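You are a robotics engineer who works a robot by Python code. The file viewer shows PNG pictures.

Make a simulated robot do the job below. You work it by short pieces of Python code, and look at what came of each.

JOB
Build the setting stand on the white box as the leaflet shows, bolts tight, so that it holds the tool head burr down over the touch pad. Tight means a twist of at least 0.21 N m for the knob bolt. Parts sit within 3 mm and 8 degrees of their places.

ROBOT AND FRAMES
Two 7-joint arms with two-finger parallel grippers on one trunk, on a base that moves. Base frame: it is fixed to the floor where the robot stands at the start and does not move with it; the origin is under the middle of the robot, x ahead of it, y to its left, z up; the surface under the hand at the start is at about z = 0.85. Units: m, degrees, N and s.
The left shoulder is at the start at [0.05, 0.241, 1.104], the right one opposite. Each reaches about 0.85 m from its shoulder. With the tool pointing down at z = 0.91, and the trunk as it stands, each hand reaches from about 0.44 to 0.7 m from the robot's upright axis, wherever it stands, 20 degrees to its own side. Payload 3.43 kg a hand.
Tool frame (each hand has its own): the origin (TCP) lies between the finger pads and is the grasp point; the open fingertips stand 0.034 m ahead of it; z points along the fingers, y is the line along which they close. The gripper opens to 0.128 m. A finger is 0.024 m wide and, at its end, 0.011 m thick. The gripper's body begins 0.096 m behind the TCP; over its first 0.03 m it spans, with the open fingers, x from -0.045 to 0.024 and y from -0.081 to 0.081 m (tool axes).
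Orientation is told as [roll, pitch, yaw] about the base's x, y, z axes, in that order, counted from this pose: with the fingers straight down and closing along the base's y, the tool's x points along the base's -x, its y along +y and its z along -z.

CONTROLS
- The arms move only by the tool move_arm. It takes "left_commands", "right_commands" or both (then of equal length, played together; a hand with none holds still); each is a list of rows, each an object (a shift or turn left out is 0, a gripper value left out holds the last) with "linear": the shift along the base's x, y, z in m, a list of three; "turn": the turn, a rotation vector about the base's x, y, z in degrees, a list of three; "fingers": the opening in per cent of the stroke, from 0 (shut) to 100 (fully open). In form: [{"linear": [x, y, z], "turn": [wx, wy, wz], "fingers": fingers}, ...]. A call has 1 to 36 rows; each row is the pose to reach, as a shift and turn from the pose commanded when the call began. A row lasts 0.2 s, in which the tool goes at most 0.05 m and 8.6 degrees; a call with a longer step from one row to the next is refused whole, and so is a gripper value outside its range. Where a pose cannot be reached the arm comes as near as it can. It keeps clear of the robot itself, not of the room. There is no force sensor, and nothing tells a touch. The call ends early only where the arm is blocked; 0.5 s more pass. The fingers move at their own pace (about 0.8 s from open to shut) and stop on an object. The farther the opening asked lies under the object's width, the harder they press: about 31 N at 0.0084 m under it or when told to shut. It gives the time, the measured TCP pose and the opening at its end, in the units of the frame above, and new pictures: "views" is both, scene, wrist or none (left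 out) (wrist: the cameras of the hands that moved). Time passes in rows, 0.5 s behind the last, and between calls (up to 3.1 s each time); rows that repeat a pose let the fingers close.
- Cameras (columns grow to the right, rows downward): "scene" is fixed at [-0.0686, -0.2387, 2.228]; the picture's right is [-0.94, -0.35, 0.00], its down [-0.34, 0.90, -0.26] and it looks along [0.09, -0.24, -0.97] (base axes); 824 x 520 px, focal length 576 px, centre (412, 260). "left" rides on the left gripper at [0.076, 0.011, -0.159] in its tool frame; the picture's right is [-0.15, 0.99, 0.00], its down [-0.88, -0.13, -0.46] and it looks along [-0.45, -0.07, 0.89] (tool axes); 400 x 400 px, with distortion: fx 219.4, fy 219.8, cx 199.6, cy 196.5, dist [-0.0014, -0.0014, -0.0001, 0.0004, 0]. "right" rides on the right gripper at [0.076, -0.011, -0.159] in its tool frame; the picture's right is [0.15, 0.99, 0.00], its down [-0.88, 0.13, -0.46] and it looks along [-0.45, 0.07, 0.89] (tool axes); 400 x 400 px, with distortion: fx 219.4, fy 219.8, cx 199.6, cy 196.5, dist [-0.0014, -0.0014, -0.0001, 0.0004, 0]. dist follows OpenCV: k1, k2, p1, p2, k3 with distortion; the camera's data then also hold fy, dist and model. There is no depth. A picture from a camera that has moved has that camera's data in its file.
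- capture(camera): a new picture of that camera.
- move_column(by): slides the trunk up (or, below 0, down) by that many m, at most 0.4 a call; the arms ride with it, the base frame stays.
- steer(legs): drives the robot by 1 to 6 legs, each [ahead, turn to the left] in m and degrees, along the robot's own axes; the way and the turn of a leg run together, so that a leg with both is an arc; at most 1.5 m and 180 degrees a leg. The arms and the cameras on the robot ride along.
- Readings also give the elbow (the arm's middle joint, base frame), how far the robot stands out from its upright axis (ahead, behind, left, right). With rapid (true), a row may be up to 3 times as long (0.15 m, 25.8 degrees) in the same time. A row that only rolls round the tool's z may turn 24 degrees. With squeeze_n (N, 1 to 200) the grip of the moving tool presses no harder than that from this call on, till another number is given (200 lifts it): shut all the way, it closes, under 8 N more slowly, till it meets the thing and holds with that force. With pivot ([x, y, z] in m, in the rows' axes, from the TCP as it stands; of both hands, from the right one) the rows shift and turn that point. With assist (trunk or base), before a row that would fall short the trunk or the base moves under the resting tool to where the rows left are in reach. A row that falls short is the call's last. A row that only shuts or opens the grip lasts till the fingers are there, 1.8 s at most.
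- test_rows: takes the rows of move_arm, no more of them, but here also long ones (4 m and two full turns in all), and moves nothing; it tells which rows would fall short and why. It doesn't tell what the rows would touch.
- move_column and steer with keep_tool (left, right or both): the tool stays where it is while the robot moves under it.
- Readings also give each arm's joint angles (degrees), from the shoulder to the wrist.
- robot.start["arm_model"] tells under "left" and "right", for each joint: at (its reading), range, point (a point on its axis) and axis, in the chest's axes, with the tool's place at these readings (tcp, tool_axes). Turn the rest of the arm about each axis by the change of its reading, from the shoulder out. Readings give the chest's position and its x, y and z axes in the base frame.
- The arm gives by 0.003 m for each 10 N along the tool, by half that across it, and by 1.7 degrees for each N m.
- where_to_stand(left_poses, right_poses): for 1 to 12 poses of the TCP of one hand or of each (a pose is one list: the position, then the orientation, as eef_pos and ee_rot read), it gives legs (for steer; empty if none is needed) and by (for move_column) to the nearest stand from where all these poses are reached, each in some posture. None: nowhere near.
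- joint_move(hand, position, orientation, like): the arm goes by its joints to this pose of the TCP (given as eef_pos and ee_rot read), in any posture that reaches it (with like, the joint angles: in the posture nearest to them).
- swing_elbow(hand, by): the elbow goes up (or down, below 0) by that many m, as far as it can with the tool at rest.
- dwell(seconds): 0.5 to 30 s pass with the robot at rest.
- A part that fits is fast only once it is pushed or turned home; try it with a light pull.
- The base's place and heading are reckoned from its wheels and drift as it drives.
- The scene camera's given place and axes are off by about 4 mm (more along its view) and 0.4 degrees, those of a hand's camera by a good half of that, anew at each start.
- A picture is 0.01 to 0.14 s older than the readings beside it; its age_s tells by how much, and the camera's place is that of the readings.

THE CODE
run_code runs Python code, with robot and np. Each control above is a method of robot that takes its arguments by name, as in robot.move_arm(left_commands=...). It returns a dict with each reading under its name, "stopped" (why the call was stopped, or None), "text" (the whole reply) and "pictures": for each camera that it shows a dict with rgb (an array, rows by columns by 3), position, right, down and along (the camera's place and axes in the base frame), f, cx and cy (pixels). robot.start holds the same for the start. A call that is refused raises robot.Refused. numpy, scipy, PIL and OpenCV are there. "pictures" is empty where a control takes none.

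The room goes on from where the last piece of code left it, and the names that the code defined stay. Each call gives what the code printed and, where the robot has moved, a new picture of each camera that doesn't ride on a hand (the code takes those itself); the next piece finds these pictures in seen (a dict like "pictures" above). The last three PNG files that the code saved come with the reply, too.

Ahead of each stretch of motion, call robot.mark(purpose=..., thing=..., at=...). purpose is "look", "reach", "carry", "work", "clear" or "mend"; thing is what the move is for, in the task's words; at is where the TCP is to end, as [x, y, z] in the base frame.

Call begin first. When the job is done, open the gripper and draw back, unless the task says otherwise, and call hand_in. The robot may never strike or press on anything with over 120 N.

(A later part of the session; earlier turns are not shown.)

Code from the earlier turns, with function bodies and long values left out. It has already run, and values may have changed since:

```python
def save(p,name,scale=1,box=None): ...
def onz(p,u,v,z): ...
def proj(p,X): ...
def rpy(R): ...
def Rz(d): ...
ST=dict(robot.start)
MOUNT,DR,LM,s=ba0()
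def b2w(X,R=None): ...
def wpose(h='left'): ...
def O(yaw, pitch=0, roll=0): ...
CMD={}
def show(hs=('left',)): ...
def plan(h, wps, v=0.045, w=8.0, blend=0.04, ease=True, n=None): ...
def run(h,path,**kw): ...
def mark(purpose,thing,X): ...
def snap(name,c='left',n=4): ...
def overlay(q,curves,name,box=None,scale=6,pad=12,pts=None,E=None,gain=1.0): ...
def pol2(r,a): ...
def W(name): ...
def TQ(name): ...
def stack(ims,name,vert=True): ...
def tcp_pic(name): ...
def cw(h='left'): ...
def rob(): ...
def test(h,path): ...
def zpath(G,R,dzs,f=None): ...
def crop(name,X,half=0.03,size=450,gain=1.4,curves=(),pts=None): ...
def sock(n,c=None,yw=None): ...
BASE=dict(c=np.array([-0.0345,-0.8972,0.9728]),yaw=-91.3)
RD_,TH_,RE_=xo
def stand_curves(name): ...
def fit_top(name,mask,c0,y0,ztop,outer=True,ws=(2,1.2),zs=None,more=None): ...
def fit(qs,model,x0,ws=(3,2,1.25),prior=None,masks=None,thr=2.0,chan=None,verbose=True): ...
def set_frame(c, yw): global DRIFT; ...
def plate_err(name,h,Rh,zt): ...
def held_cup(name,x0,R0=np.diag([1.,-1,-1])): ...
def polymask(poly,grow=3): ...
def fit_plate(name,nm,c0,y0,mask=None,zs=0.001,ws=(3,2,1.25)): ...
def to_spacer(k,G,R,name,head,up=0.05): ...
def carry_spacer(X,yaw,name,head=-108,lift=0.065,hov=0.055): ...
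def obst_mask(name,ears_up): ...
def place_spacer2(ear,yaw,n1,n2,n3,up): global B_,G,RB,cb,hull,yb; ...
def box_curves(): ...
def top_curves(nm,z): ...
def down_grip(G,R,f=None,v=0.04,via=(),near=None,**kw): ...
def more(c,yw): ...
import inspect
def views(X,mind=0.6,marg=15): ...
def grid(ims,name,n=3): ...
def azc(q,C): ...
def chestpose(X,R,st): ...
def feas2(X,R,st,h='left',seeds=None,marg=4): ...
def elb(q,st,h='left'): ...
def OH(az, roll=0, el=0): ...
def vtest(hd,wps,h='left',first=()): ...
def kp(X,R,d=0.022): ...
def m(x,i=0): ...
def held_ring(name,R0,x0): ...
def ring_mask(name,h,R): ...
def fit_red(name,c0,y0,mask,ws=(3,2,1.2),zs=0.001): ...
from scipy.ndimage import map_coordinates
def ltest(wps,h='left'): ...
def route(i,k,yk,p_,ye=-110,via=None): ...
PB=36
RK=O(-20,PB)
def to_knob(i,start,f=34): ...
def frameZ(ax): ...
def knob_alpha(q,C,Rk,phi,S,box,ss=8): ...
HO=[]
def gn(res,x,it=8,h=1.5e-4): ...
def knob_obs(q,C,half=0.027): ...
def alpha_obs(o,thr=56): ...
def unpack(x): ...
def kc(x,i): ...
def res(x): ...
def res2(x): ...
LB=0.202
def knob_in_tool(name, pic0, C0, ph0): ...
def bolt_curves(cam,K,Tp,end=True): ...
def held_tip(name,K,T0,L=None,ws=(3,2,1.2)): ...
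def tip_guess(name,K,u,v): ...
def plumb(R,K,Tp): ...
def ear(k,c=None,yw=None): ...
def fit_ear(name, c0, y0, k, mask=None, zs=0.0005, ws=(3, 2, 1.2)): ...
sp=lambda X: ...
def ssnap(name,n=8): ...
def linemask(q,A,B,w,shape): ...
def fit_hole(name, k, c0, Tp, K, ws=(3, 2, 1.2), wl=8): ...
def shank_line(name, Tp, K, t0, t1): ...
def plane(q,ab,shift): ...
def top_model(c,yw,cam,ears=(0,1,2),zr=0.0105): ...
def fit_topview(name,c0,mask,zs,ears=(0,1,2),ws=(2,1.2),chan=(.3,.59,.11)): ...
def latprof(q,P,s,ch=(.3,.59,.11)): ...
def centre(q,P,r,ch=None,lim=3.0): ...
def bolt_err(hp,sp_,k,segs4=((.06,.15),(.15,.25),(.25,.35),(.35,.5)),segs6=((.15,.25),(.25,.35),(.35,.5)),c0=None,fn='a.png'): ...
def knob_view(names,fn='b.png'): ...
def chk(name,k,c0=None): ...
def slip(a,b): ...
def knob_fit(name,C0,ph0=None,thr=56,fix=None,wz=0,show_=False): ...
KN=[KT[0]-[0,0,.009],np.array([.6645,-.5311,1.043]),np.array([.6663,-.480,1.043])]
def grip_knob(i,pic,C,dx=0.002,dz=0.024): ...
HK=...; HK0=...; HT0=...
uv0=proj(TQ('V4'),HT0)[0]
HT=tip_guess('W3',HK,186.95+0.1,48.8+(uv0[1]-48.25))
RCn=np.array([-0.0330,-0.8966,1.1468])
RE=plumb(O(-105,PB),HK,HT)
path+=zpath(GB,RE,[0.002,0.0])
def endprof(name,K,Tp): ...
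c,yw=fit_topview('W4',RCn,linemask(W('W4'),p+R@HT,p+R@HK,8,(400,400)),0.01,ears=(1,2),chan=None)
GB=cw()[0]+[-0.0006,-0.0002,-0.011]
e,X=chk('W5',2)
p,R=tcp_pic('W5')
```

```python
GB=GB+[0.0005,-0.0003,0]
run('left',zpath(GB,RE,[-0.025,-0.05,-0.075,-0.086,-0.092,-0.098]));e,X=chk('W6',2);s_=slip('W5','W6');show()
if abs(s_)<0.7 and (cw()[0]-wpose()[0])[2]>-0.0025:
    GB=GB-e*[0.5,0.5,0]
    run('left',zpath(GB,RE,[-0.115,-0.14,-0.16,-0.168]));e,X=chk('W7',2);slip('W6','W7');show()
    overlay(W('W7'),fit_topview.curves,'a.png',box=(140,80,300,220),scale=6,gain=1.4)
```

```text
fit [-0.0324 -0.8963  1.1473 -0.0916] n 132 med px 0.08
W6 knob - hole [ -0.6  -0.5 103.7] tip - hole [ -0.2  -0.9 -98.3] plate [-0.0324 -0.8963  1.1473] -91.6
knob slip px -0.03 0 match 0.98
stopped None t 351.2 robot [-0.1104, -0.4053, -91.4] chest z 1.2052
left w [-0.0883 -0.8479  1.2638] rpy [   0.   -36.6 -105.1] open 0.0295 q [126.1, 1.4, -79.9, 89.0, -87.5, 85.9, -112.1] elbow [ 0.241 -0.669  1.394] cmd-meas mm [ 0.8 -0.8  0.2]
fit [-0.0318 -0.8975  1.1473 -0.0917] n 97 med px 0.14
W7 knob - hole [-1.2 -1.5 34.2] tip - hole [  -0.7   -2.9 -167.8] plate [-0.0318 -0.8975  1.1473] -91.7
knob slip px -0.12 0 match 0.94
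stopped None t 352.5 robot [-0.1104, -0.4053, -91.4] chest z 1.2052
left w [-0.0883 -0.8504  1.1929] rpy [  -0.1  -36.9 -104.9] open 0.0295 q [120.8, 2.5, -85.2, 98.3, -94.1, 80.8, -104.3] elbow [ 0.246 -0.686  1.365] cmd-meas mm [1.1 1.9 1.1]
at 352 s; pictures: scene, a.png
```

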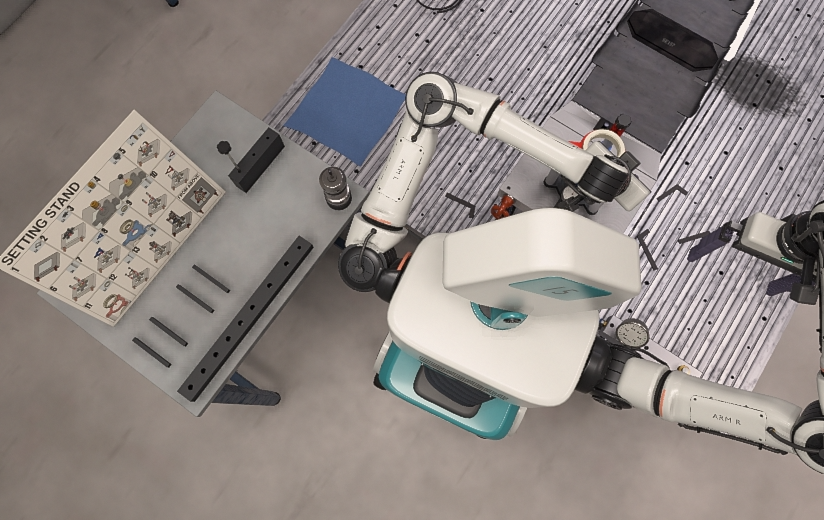

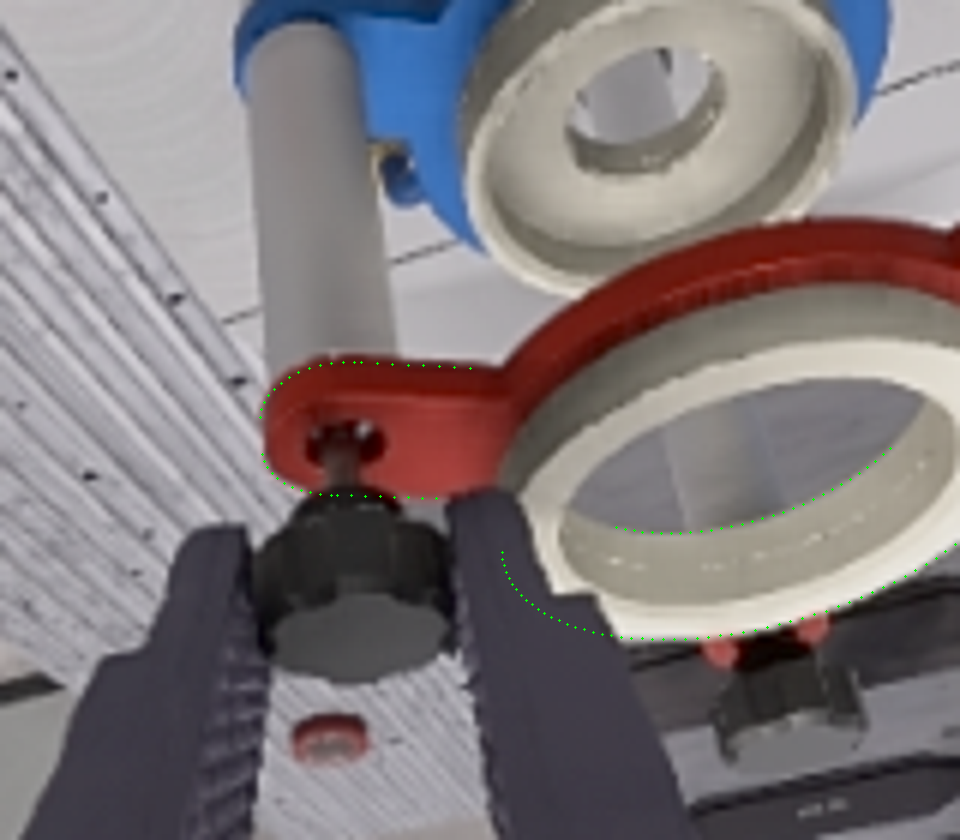

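```python
mark('clear','knob bolt',GB+[0,0,-0.13])
run('left',zpath(GB,RE,[-0.168],30));e,X=chk('W8',2);s_=slip('W7','W8')
overlay(W('W8'),[],'b.png',box=(160,120,240,210),scale=9,gain=1.8,pts=[X+[0,0,.0246]])
x=knob_fit('W8',X+[0,0,.025],thr=45);print('knob - hole',(x[:3]-X)*1e3)
if s_<-4:
    here=cw()[0]
    print(to_knob(2,[(here+[0.004,0.008,0.04],RE,34),([0.3,-0.90,1.215],O(-70,30),34)]))
    snap('X1',n=8);show();save(W('X1'),'a.png',2.5)
    x=knob_fit('X1',KN[2]+[0,0,.0085],wz=3000)
```

```text
fit [-0.0332 -0.8976  1.1456 -0.0917] n 86 med px 0.17
W8 knob - hole [-0.   0.9 33.6] tip - hole [   1.     0.8 -168.4] plate [-0.0332 -0.8976  1.1456] -91.7
knob slip px -5.87 0 match 0.9
W8 knob [-0.0924 -0.8643  1.1643] phase 26.1 cost 527.3
knob - hole [-1.3738 -2.4906 18.6264]
26
every row is in reach
True
stopped None t 359.5 robot [-0.1104, -0.4053, -91.4] chest z 1.2065
left w [ 0.6522 -0.4756  1.1017] rpy [  0.1 -36.1 -20.4] open 0.0433 q [116.1, 133.5, -79.2, 123.5, -115.7, 98.3, -141.3] elbow [ 0.417 -0.204  1.122] cmd-meas mm [0.9 0.4 0.7]
X1 knob [ 0.6696 -0.4835  1.0516] phase 30.2 cost 5.1
at 360 s; pictures: scene, b.png, a.png
```

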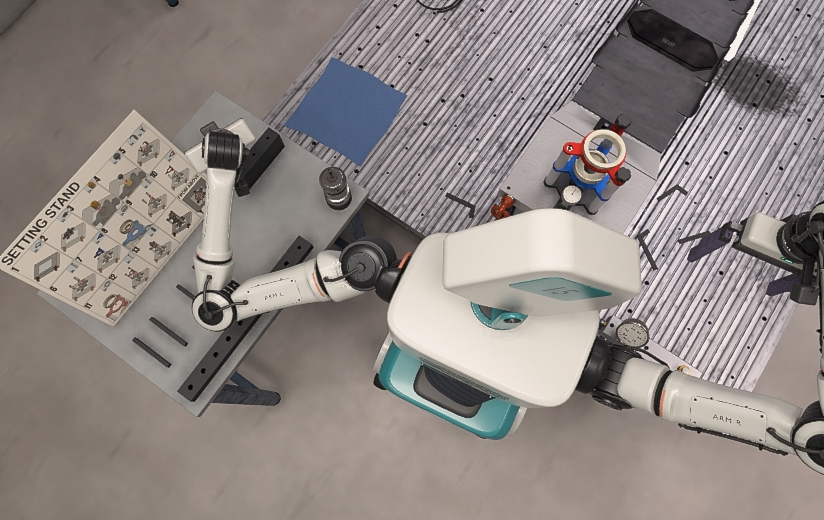

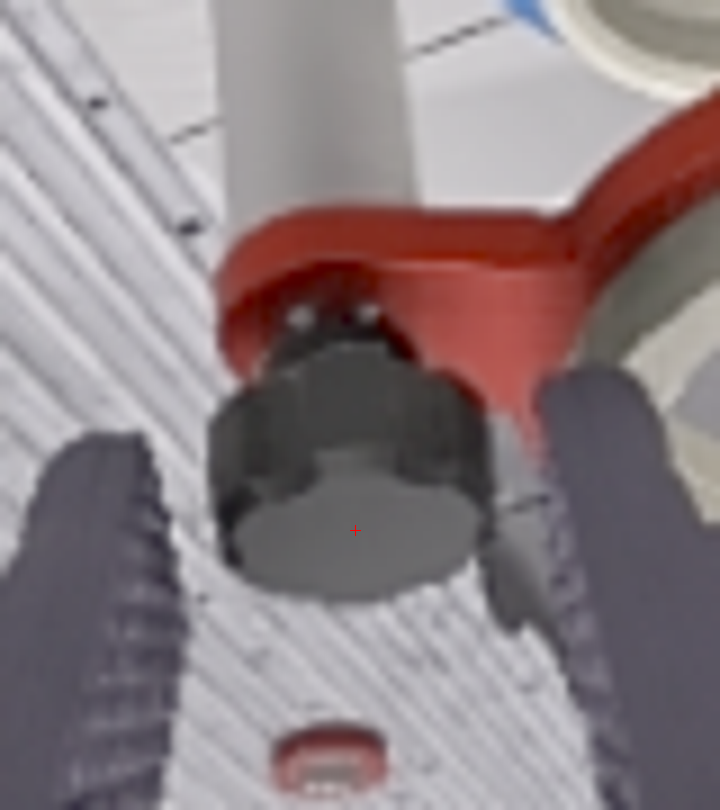

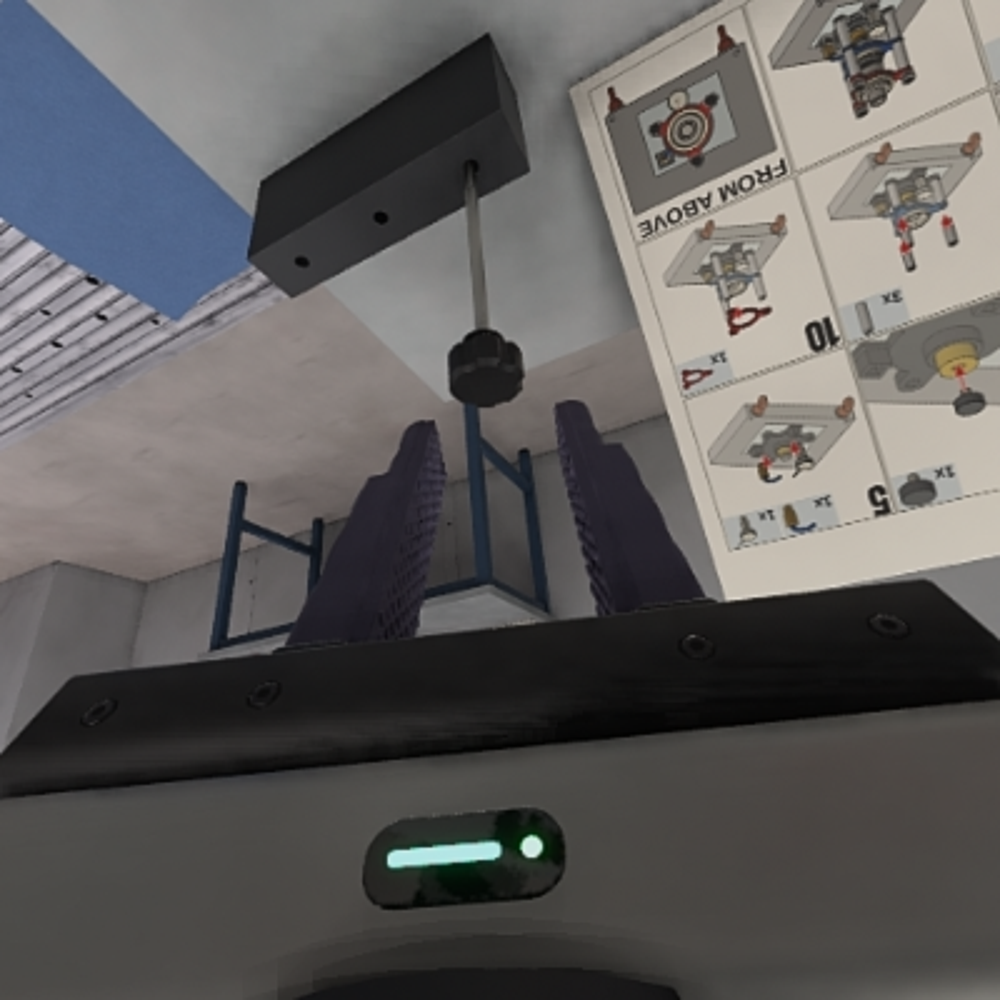

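```python
q=W('X1');HO[2]=onz(q,471/2.5,167/2.5,.9195);print(HO[2],onz(q,381/2.5,217/2.5,.9195))
C2=x[:3].copy();ph2=x[3]
g,ok=grip_knob(2,'X1',C2);snap('X2');show()
if ok and 0.024<ST['left_width']<0.032:
    mark('carry','knob bolt',g+[0,0,0.09]);path=zpath(g,RK,[0.012,0.04,0.07,0.088]);print(test('left',path) and run('left',path,squeeze_n=20));snap('X3',n=8);show()
    grid([overlay(W('X2'),[],None,box=(165,65,205,105),scale=15,gain=2.2),overlay(W('X3'),[],None,box=(165,28,205,68),scale=15,gain=2.2),overlay(W('X3'),[],None,box=(172,147,226,201),scale=11,gain=2.4)],'a.png')
    HK1,HT1=HK.copy(),HT.copy();HK=knob_in_tool('X3','X2',C2,ph2)
    for ye in (-125,-135,-145):
        R=O(ye,PB);gb=ear(1)+[0,0,0.012]-R@HT1
        print(ye,ltest([([0.675,-0.70,1.165],O(-35,PB)),([0.40,-0.86,1.32],O(-80,PB)),(gb,R),(gb-[0,0,0.19],R)])[:150])
```

```text
[ 0.6659 -0.4788  0.9195] [ 0.6653 -0.5335  0.9195]
every row is in reach
stopped None t 362.2 robot [-0.1104, -0.4053, -91.4] chest z 1.2057
left w [ 0.6592 -0.4785  1.0637] rpy [  0.1 -36.1 -20.4] open 0.0293 q [116.3, 136.7, -86.4, 124.0, -119.4, 91.6, -140.9] elbow [ 0.403 -0.196  1.114] cmd-meas mm [-0.5  1.6  1.5]
every row is in reach
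True
stopped None t 363.4 robot [-0.1104, -0.4053, -91.4] chest z 1.2046
left w [ 0.6582 -0.4774  1.1529] rpy [  0.1 -36.1 -20.3] open 0.0288 q [103.3, 129.1, -65.3, 118.5, -107.5, 99.0, -139.7] elbow [ 0.43  -0.206  1.174] cmd-meas mm [0.5 0.6 0.3]
knob in tool [-2.3917 -0.3125 16.1741] 58.511057603418536
-125 every row is in reach
-135 every row is in reach
-145 every row is in reach
at 363 s; pictures: scene, a.png
```

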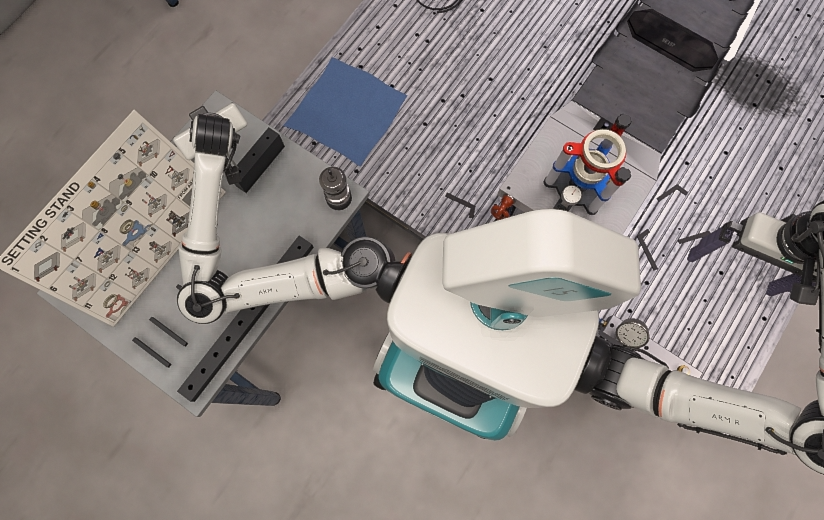

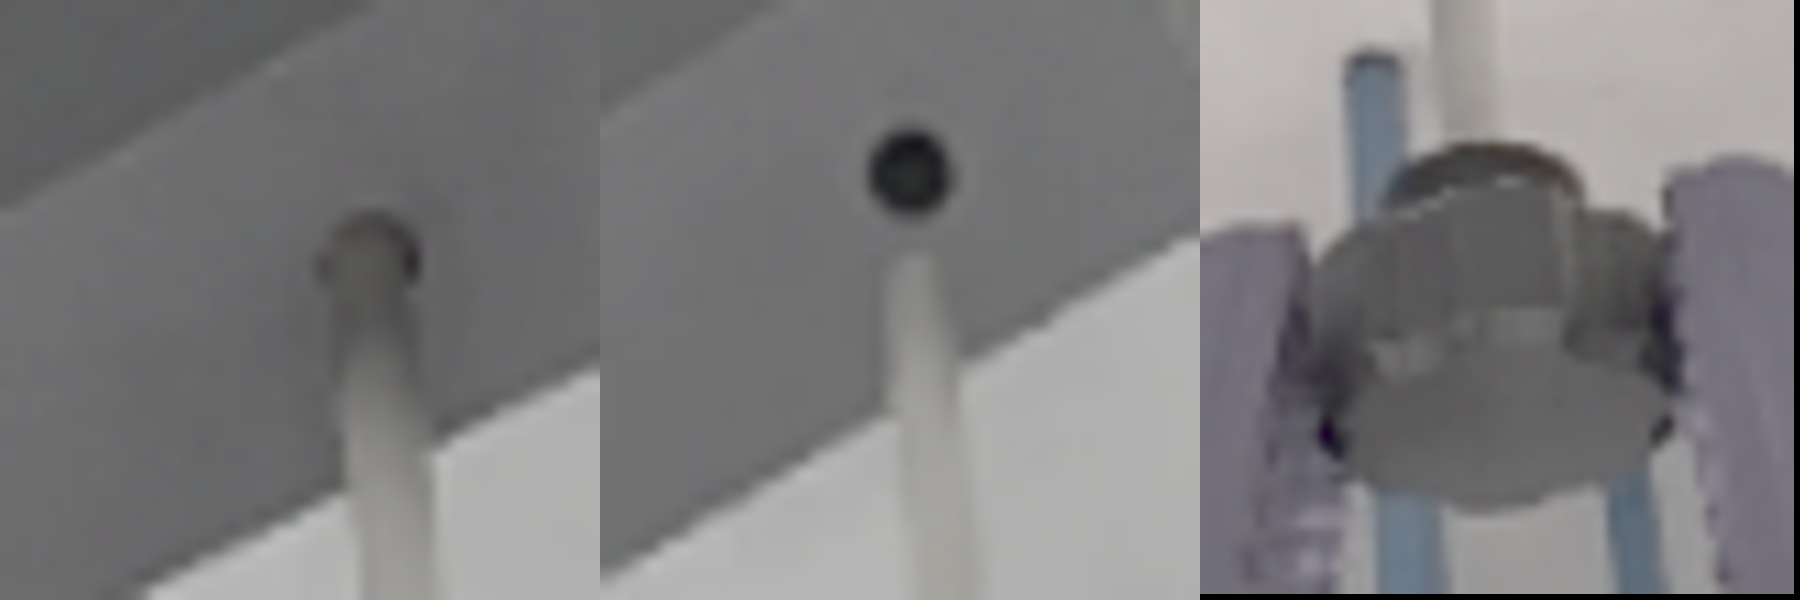

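```python
HT=tip_guess('X3',HK,185.8+0.2,44.55+2.37);endprof('X3',HK,HT);p,R=tcp_pic('X3');print('tilt',np.degrees((R@(HK-HT))[:2]/LB))
RE=plumb(O(-133,PB),HK,HT);print(rpy(RE))
GB=ear(1)+[0,0,0.012]-RE@HT;mark('carry','knob bolt',GB-[0,0,0.17])
path=plan('left',[([0.675,-0.70,1.165],O(-35,PB)),([0.40,-0.87,1.32],O(-80,PB)),(GB+[0.10,0,0.010],O(-120,PB)),(GB,RE)],blend=0.08,w=8.0)
print(len(path),test('left',path) and run('left',path))
snap('X4',n=8);ssnap('S9');show();e=bolt_err('X4','S9',1);save(W('X4'),'b.png',2.5)
p,R=tcp_pic('X4');c,yw=fit_topview('X4',RCn,linemask(W('X4'),p+R@HT,p+R@HK,8,(400,400)),0.01,ears=(1,),chan=None);print(c,ear(1,c,yw))
```

```text
X3 R [ 3  4 10 21 34 43 44 43 50 60 64 63 64 65 65 66 67 69 71]
X3 G [ 4  4 10 21 34 42 43 43 50 60 63 63 63 64 64 65 66 68 70]
tilt [ 1.3164 -0.7749]
[  -0.2462  -37.5061 -132.8527]
every row is in reach
23 True
stopped None t 368.5 robot [-0.1104, -0.4053, -91.4] chest z 1.206
left w [ 0.0344 -0.8559  1.3699] rpy [  -0.2  -37.4 -132.6] open 0.0288 q [119.0, 19.4, -60.1, 81.4, -77.9, 95.3, -158.7] elbow [ 0.336 -0.662  1.361] cmd-meas mm [0.5 0.4 2.3]
X4 hole [ 0.0257 -0.8642  1.1468] bore-hole mm [0.85 0.5 ] n 23
fit [-0.0336 -0.8976  1.1455 -0.0908] n 182 med px 0.16
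  shank [np.float64(-0.2), np.float64(-0.2), np.float64(-0.1), np.float64(-0.1)] bore -0.3
  shank [np.float64(-0.0), np.float64(-0.3), np.float64(-0.9)] bore -0.1
tip-bore mm: by length [0.03 1.22] by two planes [1.06 2.09] lateral hand/scene 0.8 -1.17 height 11.4 tilt [-0.02 -0.18]
fit [-0.0326 -0.8961  1.1497 -0.0911] n 123 med px 0.13
[-0.0326 -0.8961  1.1497] [ 0.0269 -0.8632  1.1497]
at 368 s; pictures: scene, a.png, b.png
```

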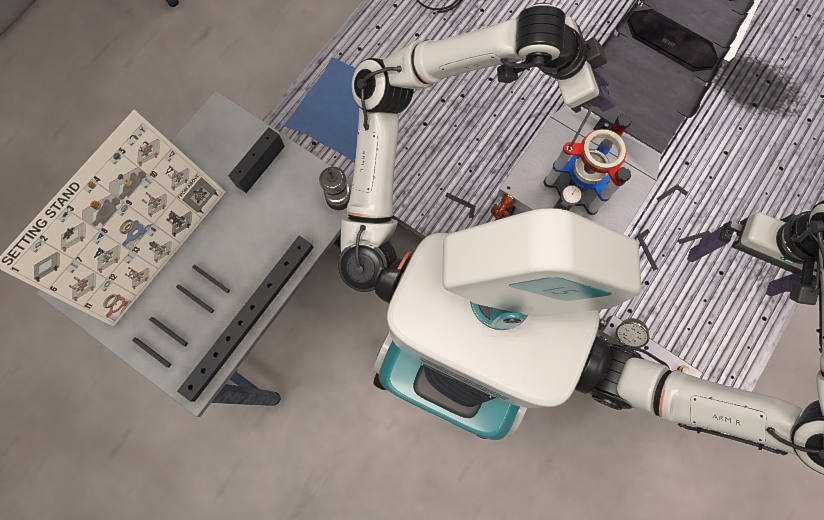

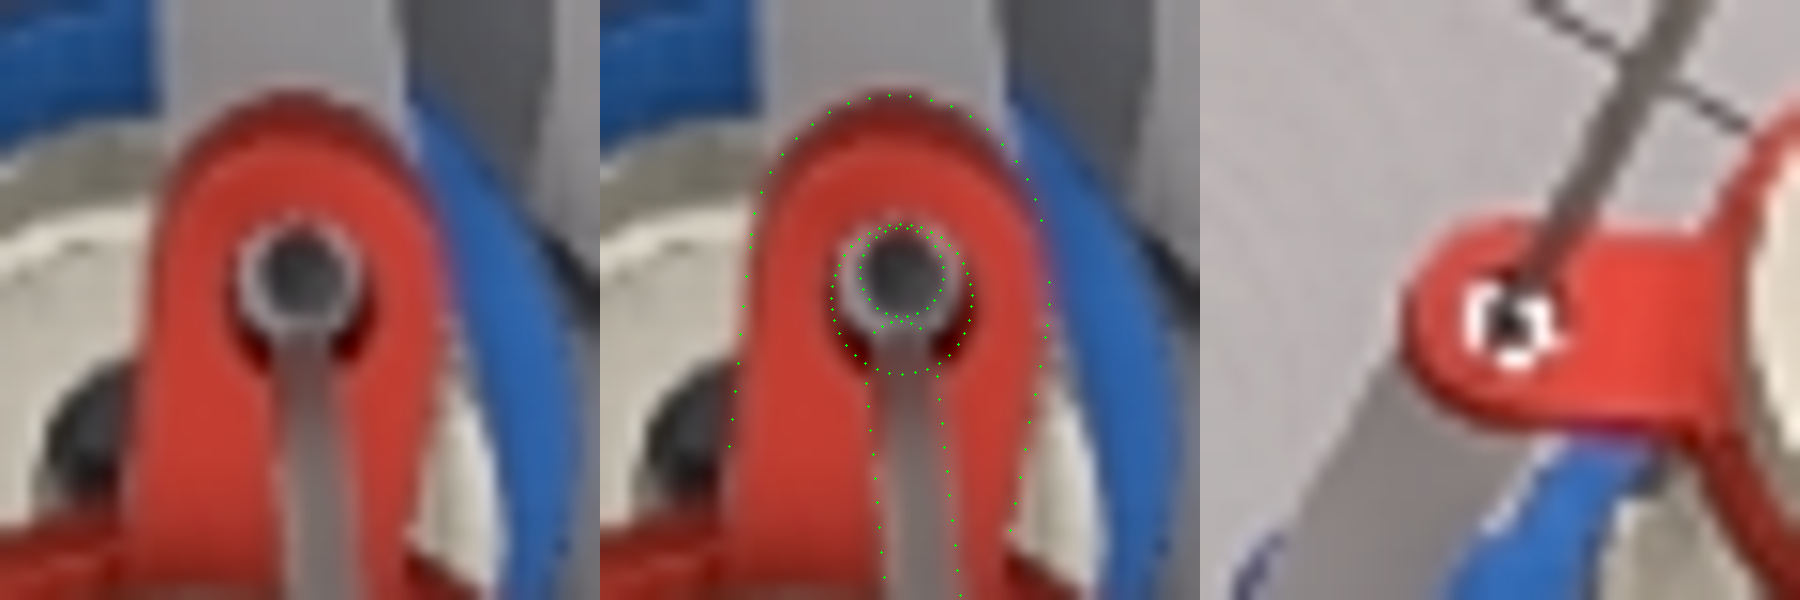

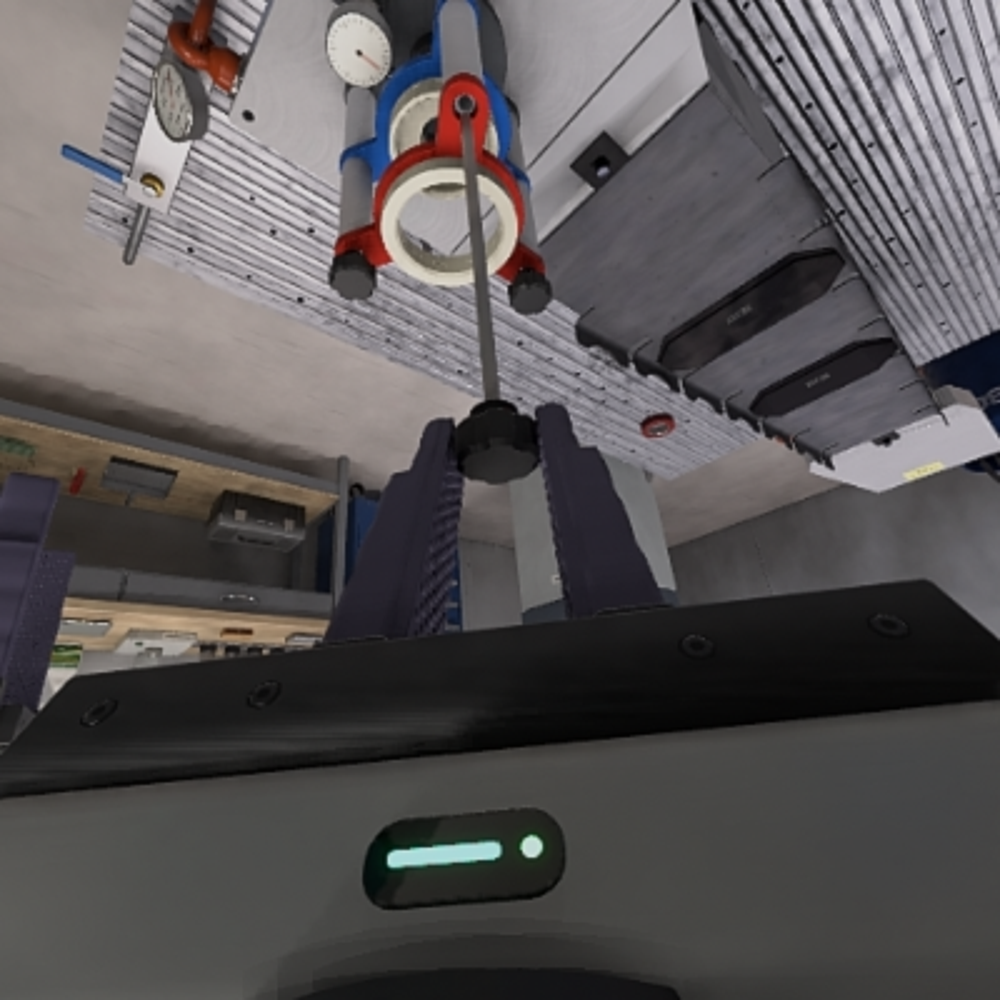

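```python
GB=cw()[0]+[0.0,-0.0011,-0.0105];mark('work','knob bolt',GB-[0,0,0.17])
print(run('left',zpath(GB,RE,[0.005,0.001,-0.003,-0.009]),squeeze_n=7));e,X=chk('X5',1);s_=slip('X4','X5');show()
p,R=tcp_pic('X5');stack([crop('X5',X,0.025,600,1.3),crop('X5',X,0.025,600,1.3,bolt_curves(W('X5')['position'],p+R@HK,p+R@HT))],'a.png',vert=False);knob_view(['X4','X5'])
```

```text
True
fit [-0.0328 -0.8967  1.1483 -0.091 ] n 114 med px 0.14
X5 knob - hole [  0.6  -0.9 192.5] tip - hole [ 0.5 -0.  -9.5] plate [-0.0328 -0.8967  1.1483] -91.0
knob slip px 0.06 0 match 0.99
stopped None t 370.0 robot [-0.1104, -0.4053, -91.4] chest z 1.206
left w [ 0.0346 -0.8572  1.3509] rpy [  -0.4  -37.4 -132.6] open 0.0291 q [116.7, 20.9, -60.5, 85.3, -78.7, 93.7, -157.5] elbow [ 0.347 -0.665  1.346] cmd-meas mm [0.3 0.5 1.8]
at 370 s; pictures: scene, a.png, b.png
```

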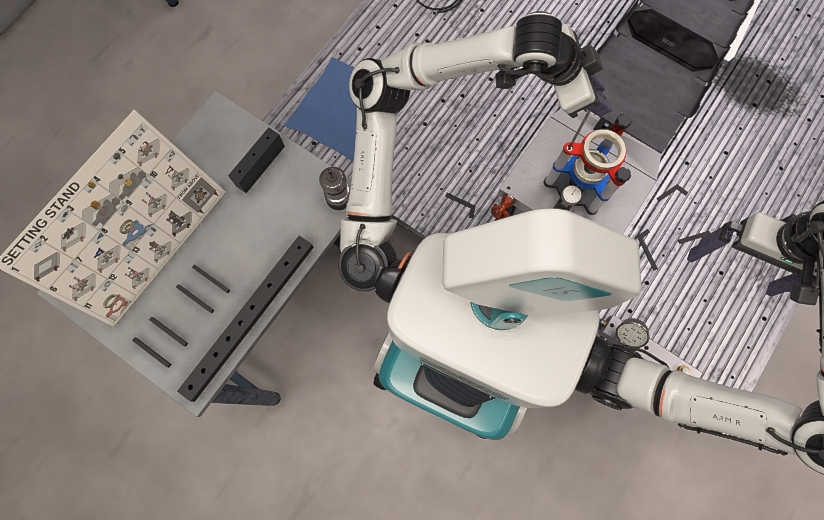

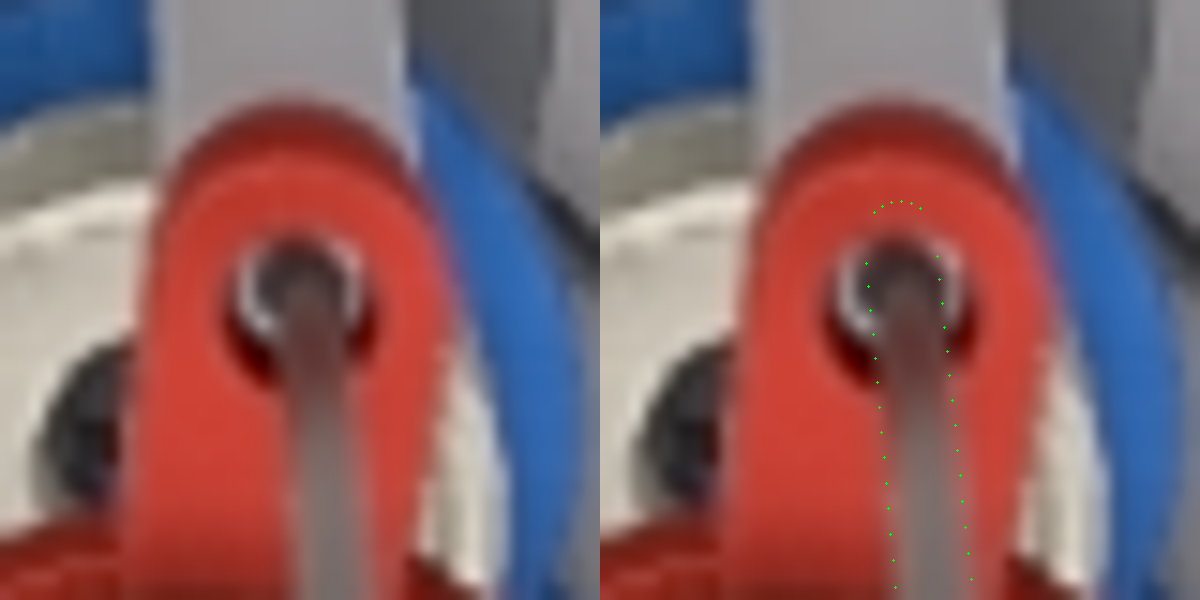

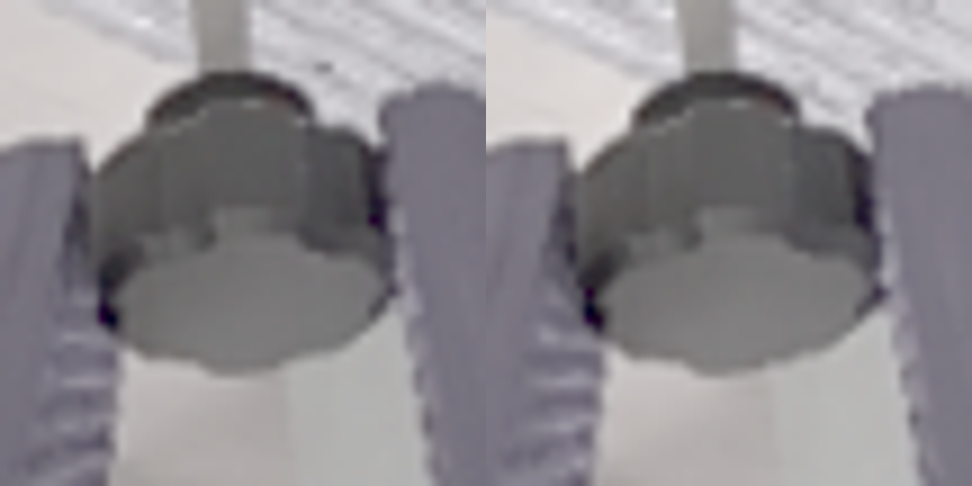

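```python
run('left',zpath(GB,RE,[-0.025,-0.05,-0.075,-0.086,-0.092,-0.098]));e,X=chk('X6',1);s_=slip('X5','X6');show()
if abs(s_)<0.7 and (cw()[0]-wpose()[0])[2]>-0.0025:
    GB=GB-e*[0.5,0.5,0]
    run('left',zpath(GB,RE,[-0.115,-0.14,-0.16,-0.170,-0.174]));e,X=chk('X7',1);s_=slip('X6','X7');show()
    mark('clear','knob bolt',GB+[0,0,-0.13]);run('left',zpath(GB,RE,[-0.174],34));e,X=chk('X8',1);slip('X7','X8')
    overlay(W('X8'),fit_topview.curves,'a.png',box=(110,90,290,260),scale=6,gain=1.5,pts=[X+[0,0,.0248]])
```

```text
fit [-0.0322 -0.8959  1.1472 -0.0911] n 104 med px 0.12
X6 knob - hole [ -0.7  -1.3 103.4] tip - hole [ -1.2  -1.  -98.6] plate [-0.0322 -0.8959  1.1472] -91.1
knob slip px 0.14 0 match 0.99
stopped None t 371.6 robot [-0.1104, -0.4053, -91.4] chest z 1.2077
left w [ 0.0343 -0.8565  1.2624] rpy [  -0.4  -37.3 -132.7] open 0.0291 q [107.3, 27.4, -64.3, 101.6, -83.9, 85.3, -152.1] elbow [ 0.38  -0.664  1.3  ] cmd-meas mm [ 0.6 -0.1  1.3]
fit [-0.0301 -0.895   1.1486 -0.0912] n 68 med px 0.1
X7 knob - hole [-2.9 -2.6 29.2] tip - hole [  -4.1   -3.5 -172.8] plate [-0.0301 -0.895   1.1486] -91.2
knob slip px 0.15 0 match 0.94
stopped None t 372.9 robot [-0.1104, -0.4053, -91.4] chest z 1.2068
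left w [ 0.0327 -0.8594  1.1881] rpy [  -0.4  -37.9 -132.7] open 0.0291 q [99.3, 31.0, -68.1, 111.2, -91.4, 78.8, -148.9] elbow [ 0.395 -0.667  1.262] cmd-meas mm [ 2.5  3.4 -0.4]
fit [-0.032  -0.8958  1.1468 -0.0912] n 96 med px 0.11
X8 knob - hole [ 0.2 -0.2 27.4] tip - hole [   0.7    0.2 -174.6] plate [-0.032  -0.8958  1.1468] -91.2
knob slip px -0.68 0 match 0.88
at 374 s; pictures: scene, a.png
```

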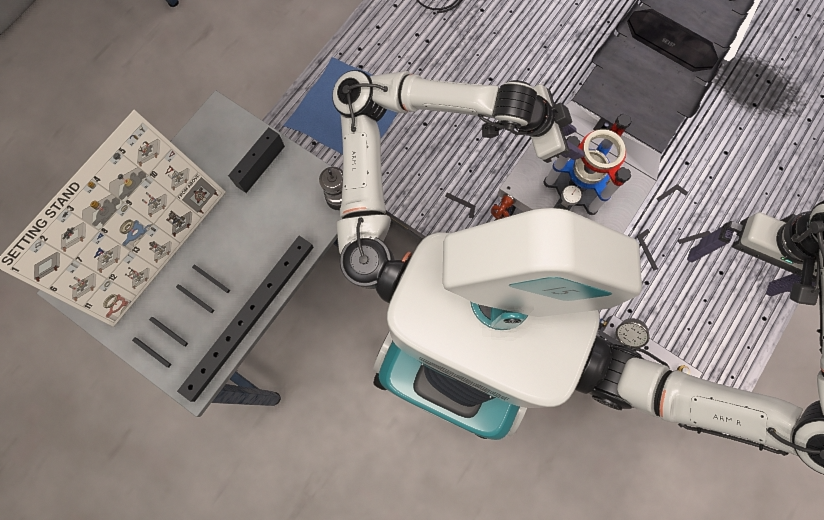

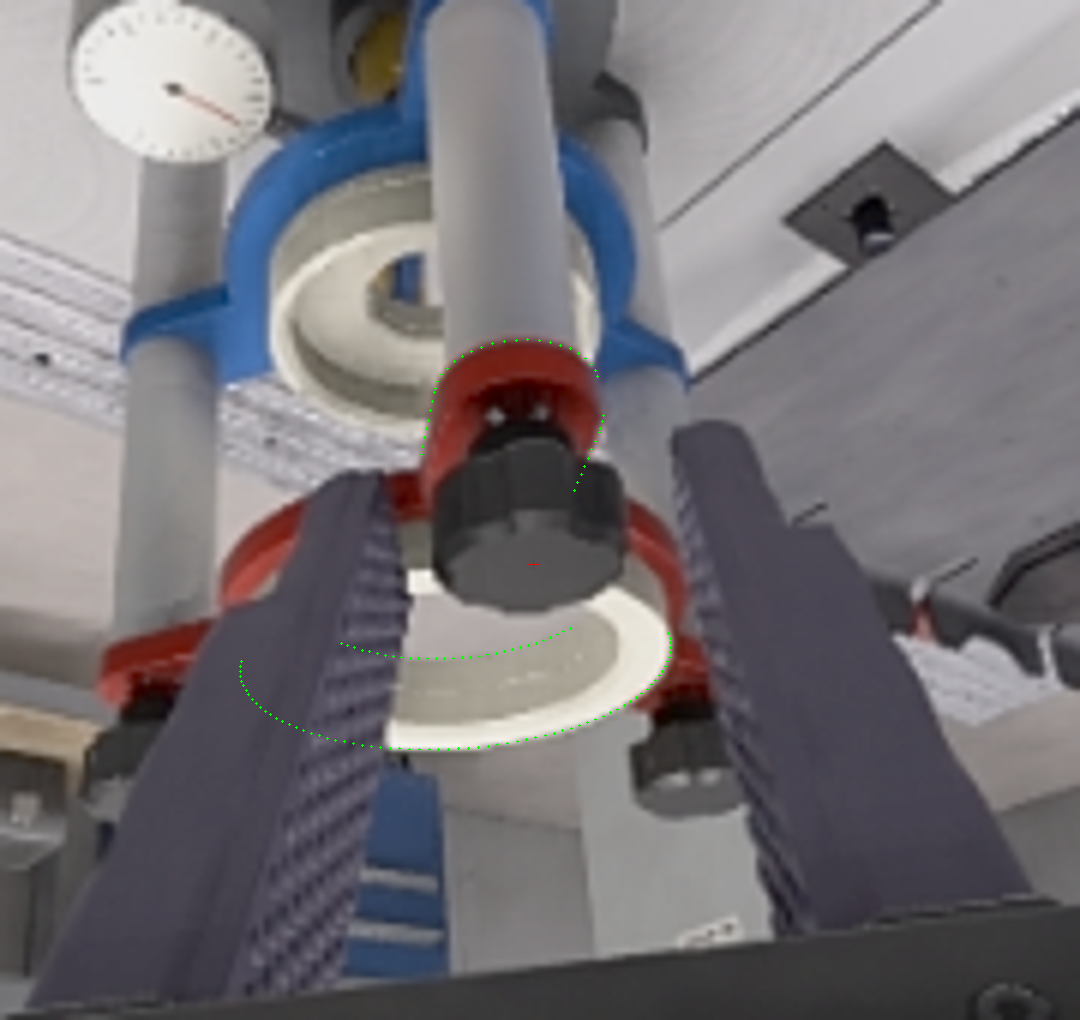

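```python
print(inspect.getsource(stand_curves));print(MOUNT)
grid([crop(k,BASE['c'],0.11,700,1.6) for k in ('B6','P4','A5','F5')],'a.png',2)
cR=b2w(*CMD['right']);print(cR[0],rpy(cR[1]))
for hd in (-96,-104,-112):
    for p in (45,58,70):
        for flip in (0,180):
            R=O(-31.3,p)@Rz(flip);X=BASE['c']+pol2(.058,148.7)-R@[0,0,.034]
            print(hd,p,flip,vtest(hd,[(X-R[:,2]*0.07,R),(X,R)],'right')[:170])
```

```text
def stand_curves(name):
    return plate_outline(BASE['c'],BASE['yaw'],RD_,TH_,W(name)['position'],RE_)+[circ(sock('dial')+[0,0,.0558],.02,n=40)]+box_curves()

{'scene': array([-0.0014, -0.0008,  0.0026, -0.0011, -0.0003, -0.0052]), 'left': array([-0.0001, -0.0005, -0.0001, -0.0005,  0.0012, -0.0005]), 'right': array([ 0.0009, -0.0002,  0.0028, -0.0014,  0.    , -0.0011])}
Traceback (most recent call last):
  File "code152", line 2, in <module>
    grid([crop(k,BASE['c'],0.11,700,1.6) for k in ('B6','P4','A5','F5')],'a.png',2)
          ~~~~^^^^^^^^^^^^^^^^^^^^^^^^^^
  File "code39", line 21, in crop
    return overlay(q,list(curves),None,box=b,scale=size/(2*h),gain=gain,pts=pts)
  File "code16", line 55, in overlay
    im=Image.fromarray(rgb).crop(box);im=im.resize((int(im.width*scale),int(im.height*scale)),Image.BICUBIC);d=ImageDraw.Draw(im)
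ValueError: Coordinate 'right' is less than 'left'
at 374 s; pictures: none, as the robot has not moved
```

```python
print(RD_,TH_,RE_,sock('dial'),BASE)
vs=views(BASE['c']);print(vs[:12])
grid([crop(k,BASE['c'],0.11,700,1.6) for k in ('Y3','P4','A5','F5') if k in [v[0] for v in vs]],'a.png',2)
cR=b2w(*CMD['right']);print(cR[0],rpy(cR[1]))
for hd in (-96,-104,-112):
    for p in (45,58,70):
        for flip in (0,180):
            R=O(-31.3,p)@Rz(flip);X=BASE['c']+pol2(.058,148.7)-R@[0,0,.034]
            print(hd,p,flip,vtest(hd,[(X-R[:,2]*0.07,R),(X,R)],'right')[:170])
```

```text
0.0520243123123504 0.011202653425754324 0.012849317294132308 [-0.033  -0.8313  0.984 ] {'c': array([-0.0345, -0.8972,  0.9728]), 'yaw': -91.3}
[('B5', 0.96, 198, 176, 68, 80), ('Y5', 1.01, 200, 167, 62, -75), ('Y7', 1.01, 201, 166, 62, -74), ('Y6', 1.02, 200, 164, 63, -75), ('Y8', 1.02, 200, 166, 62, -75), ('F5', 1.04, 175, 96, 83, 124), ('Y4', 1.08, 202, 160, 64, -74), ('D5', 1.08, 150, 122, 75, 161), ('F4b', 1.08, 177, 96, 84, 125), ('P7', 1.09, 198, 163, 71, -119), ('F4', 1.13, 176, 112, 81, 146), ('P6', 1.15, 198, 159, 72, -118)]
[-0.3215 -0.7489  1.3085] [  0.2      0.1    -80.5532]
-96 45 0 every row is in reach
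-96 45 180 every row is in reach
-96 58 0 right hand would fall short: row 2 (row 2: joint 1, 5 at its end (1 is at the shoulder); short by 0.021 m and 0.0 degrees; another posture of the arm reaches the last pos
-96 58 180 every row is in reach
-96 70 0 right hand would fall short: row 1, 2 (row 1: joint 1, 7 at its end (1 is at the shoulder); short by 0.014 m and 3.0 degrees; another posture of the arm reaches the last 
-96 70 180 right hand would fall short: row 1, 2 (row 1: joint 1 at its end (1 is at the shoulder); short by 0.015 m and 5.0 degrees; another posture of the arm reaches the last pos
-104 45 0 right hand would fall short: row 1, 2 (row 1: joint 1, 7 at its end (1 is at the shoulder); short by 0.022 m and 5.0 degrees; another posture of the arm reaches the last 
-104 45 180 right hand would fall short: row 2 (row 2: joint 1, 2 at its end (1 is at the shoulder); short by 0.028 m and 0.0 degrees; another posture of the arm reaches the last pos
-104 58 0 right hand would fall short: row 2 (row 2: joint 1, 7 at its end (1 is at the shoulder); short by 0.036 m and 0.0 degrees; another posture of the arm reaches the last pos
-104 58 180 right hand would fall short: row 2 (row 2: joint 1 at its end (1 is at the shoulder); short by 0.034 m and 0.0 degrees; another posture of the arm reaches the last pose; 
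-104 70 0 right hand would fall short: row 2 (row 2: joint 1, 7 at its end (1 is at the shoulder); short by 0.071 m and 1.0 degrees; another posture of the arm reaches the last pos
-104 70 180 right hand would fall short: row 2 (row 2: joint 1, 7 at its end (1 is at the shoulder); short by 0.071 m and 0.0 degrees; another posture of the arm reaches the last pos
-112 45 0 right hand would fall short: row 1, 2 (row 1: joint 1, 7 at its end (1 is at the shoulder); short by 0.056 m and 11.0 degrees; the last pose is in reach with the trunk mo
-112 45 180 right hand would fall short: row 1, 2 (row 1: joint 1, 2 at its end (1 is at the shoulder); short by 0.023 m and 5.0 degrees; the last pose is in reach with the trunk mov
-112 58 0 right hand would fall short: row 1, 2 (row 1: joint 1, 7 at its end (1 is at the shoulder); short by 0.071 m and 14.0 degrees; another posture of the arm reaches the last
-112 58 180 right hand would fall short: row 2 (row 2: joint 1, 2 at its end (1 is at the shoulder); short by 0.068 m and 0.0 degrees; another posture of the arm reaches the last pos
-112 70 0 right hand would fall short: row 1, 2 (row 1: joint 1, 7 at its end (1 is at the shoulder); short by 0.082 m and 18.0 degrees; another posture of the arm reaches the last
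-112 70 180 right hand would fall short: row 1, 2 (row 1: joint 1, 2 at its end (1 is at the shoulder); short by 0.01 m and 2.0 degrees; another posture of the arm reaches the last p
at 374 s; pictures: scene, a.png
```

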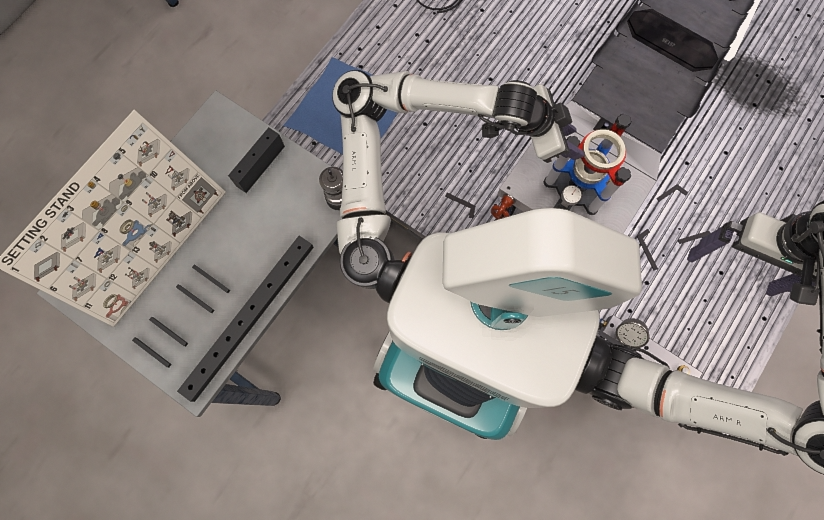

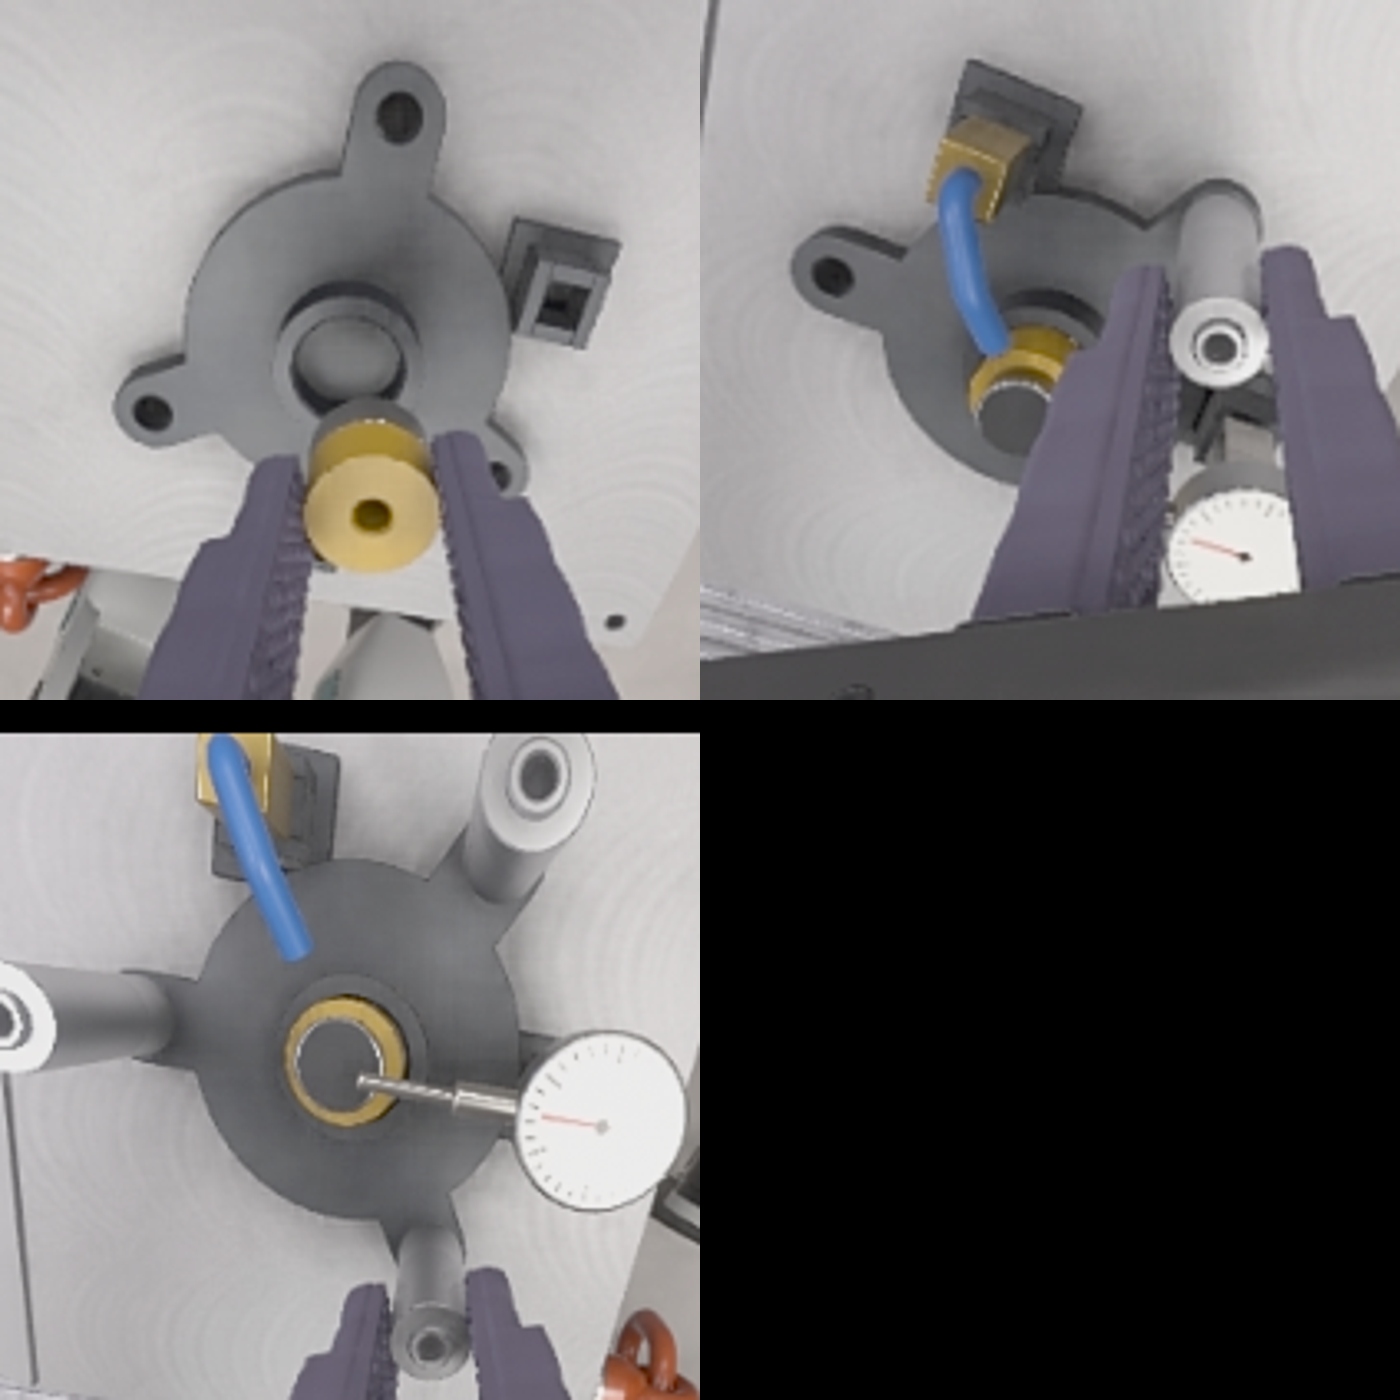

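```python
def ear_grip(p,c=None,yw=None,rad=0.066,dz=0.003):
    c=BASE['c'] if c is None else c;yw=BASE['yaw'] if yw is None else yw
    R=O(yw+60,p);low=c+pol2(rad,yw+240)+[0,0,-0.0134+dz];return low-R@[0.012,0,.035],R
def spin(X,y0,y1,step=24,f=None):
    n=max(1,int(np.ceil(abs(y1-y0)/step)));return [(X,O(y0+(y1-y0)*(i+1)/n)) for i in range(n)]
for hd in (-89,-92,-95,-98):
    for p in (40,45,52):
        X,R=ear_grip(p);print(hd,p,vtest(hd,[(X-R[:,2]*0.07,R),(X,R)],'right')[:100])
    for k in range(3):
        X=ear(k)+[0,0,0.049];st=(*rob()[:2],hd,1.207);q=feas2(X,O(-140),st,seeds=[[118,10,-87,60,-70,100,-150]]);print('  ear',k,q)
here=cw()[0]
for hd in (-92,-95):
  for k in range(3):
    X=ear(k)+[0,0,0.049];print(hd,k,vtest(hd,[(X+[0,0,0.03],O(-110)),(X,O(-60)),(X,O(30)),(X,O(120)),(X,O(190)),(X,O(100)),(X,O(0)),(X,O(-90)),(X,O(-135))],first=[(here+[0,0,0.04],RE)])[:200])
```

```text
-89 40 every row is in reach
-89 45 every row is in reach
-89 52 every row is in reach
  ear 0 None
  ear 1 [ 116.   16.  -85.   79.  -67.  106. -164.]
  ear 2 [ 117.   -5.  -86.   59.  -67.  105. -163.]
-92 40 every row is in reach
-92 45 every row is in reach
-92 52 every row is in reach
  ear 0 None
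  ear 1 [ 116.   20.  -86.   82.  -67.  106. -162.]
  ear 2 [ 117.   -0.  -86.   64.  -67.  105. -160.]
-95 40 every row is in reach
-95 45 every row is in reach
-95 52 every row is in reach
  ear 0 None
  ear 1 [ 117.   25.  -86.   85.  -66.  107. -160.]
  ear 2 [ 117.    4.  -86.   68.  -67.  105. -157.]
-98 40 every row is in reach
-98 45 every row is in reach
-98 52 right hand would fall short: row 1 (row 1: joint 7 at its end (1 is at the shoulder); short by 0.009
  ear 0 None
  ear 1 [ 117.   29.  -86.   89.  -66.  107. -157.]
  ear 2 [ 117.    8.  -86.   72.  -67.  105. -154.]
-92 0 left hand would fall short: row 6, 7, 10 (row 6: the arm would meet the robot's body; short by 0.0 m and 143.0 degrees; another posture of the arm reaches the last pose; with assist the robot looks fo
-92 1 every row is in reach
-92 2 left hand would fall short: row 6, 7 (row 6: the arm would meet the robot's body; short by 0.0 m and 123.0 degrees; another posture of the arm reaches the last pose; with assist the robot looks for a 
-95 0 left hand would fall short: row 6, 7 (row 6: the arm would meet the robot's body; short by 0.0 m and 129.0 degrees; another posture of the arm reaches the last pose; with assist the robot looks for a 
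-95 1 every row is in reach
-95 2 left hand would fall short: row 6, 7 (row 6: the arm would meet the robot's body; short by 0.0 m and 106.0 degrees; another posture of the arm reaches the last pose; with assist the robot looks for a
at 374 s; pictures: scene
```

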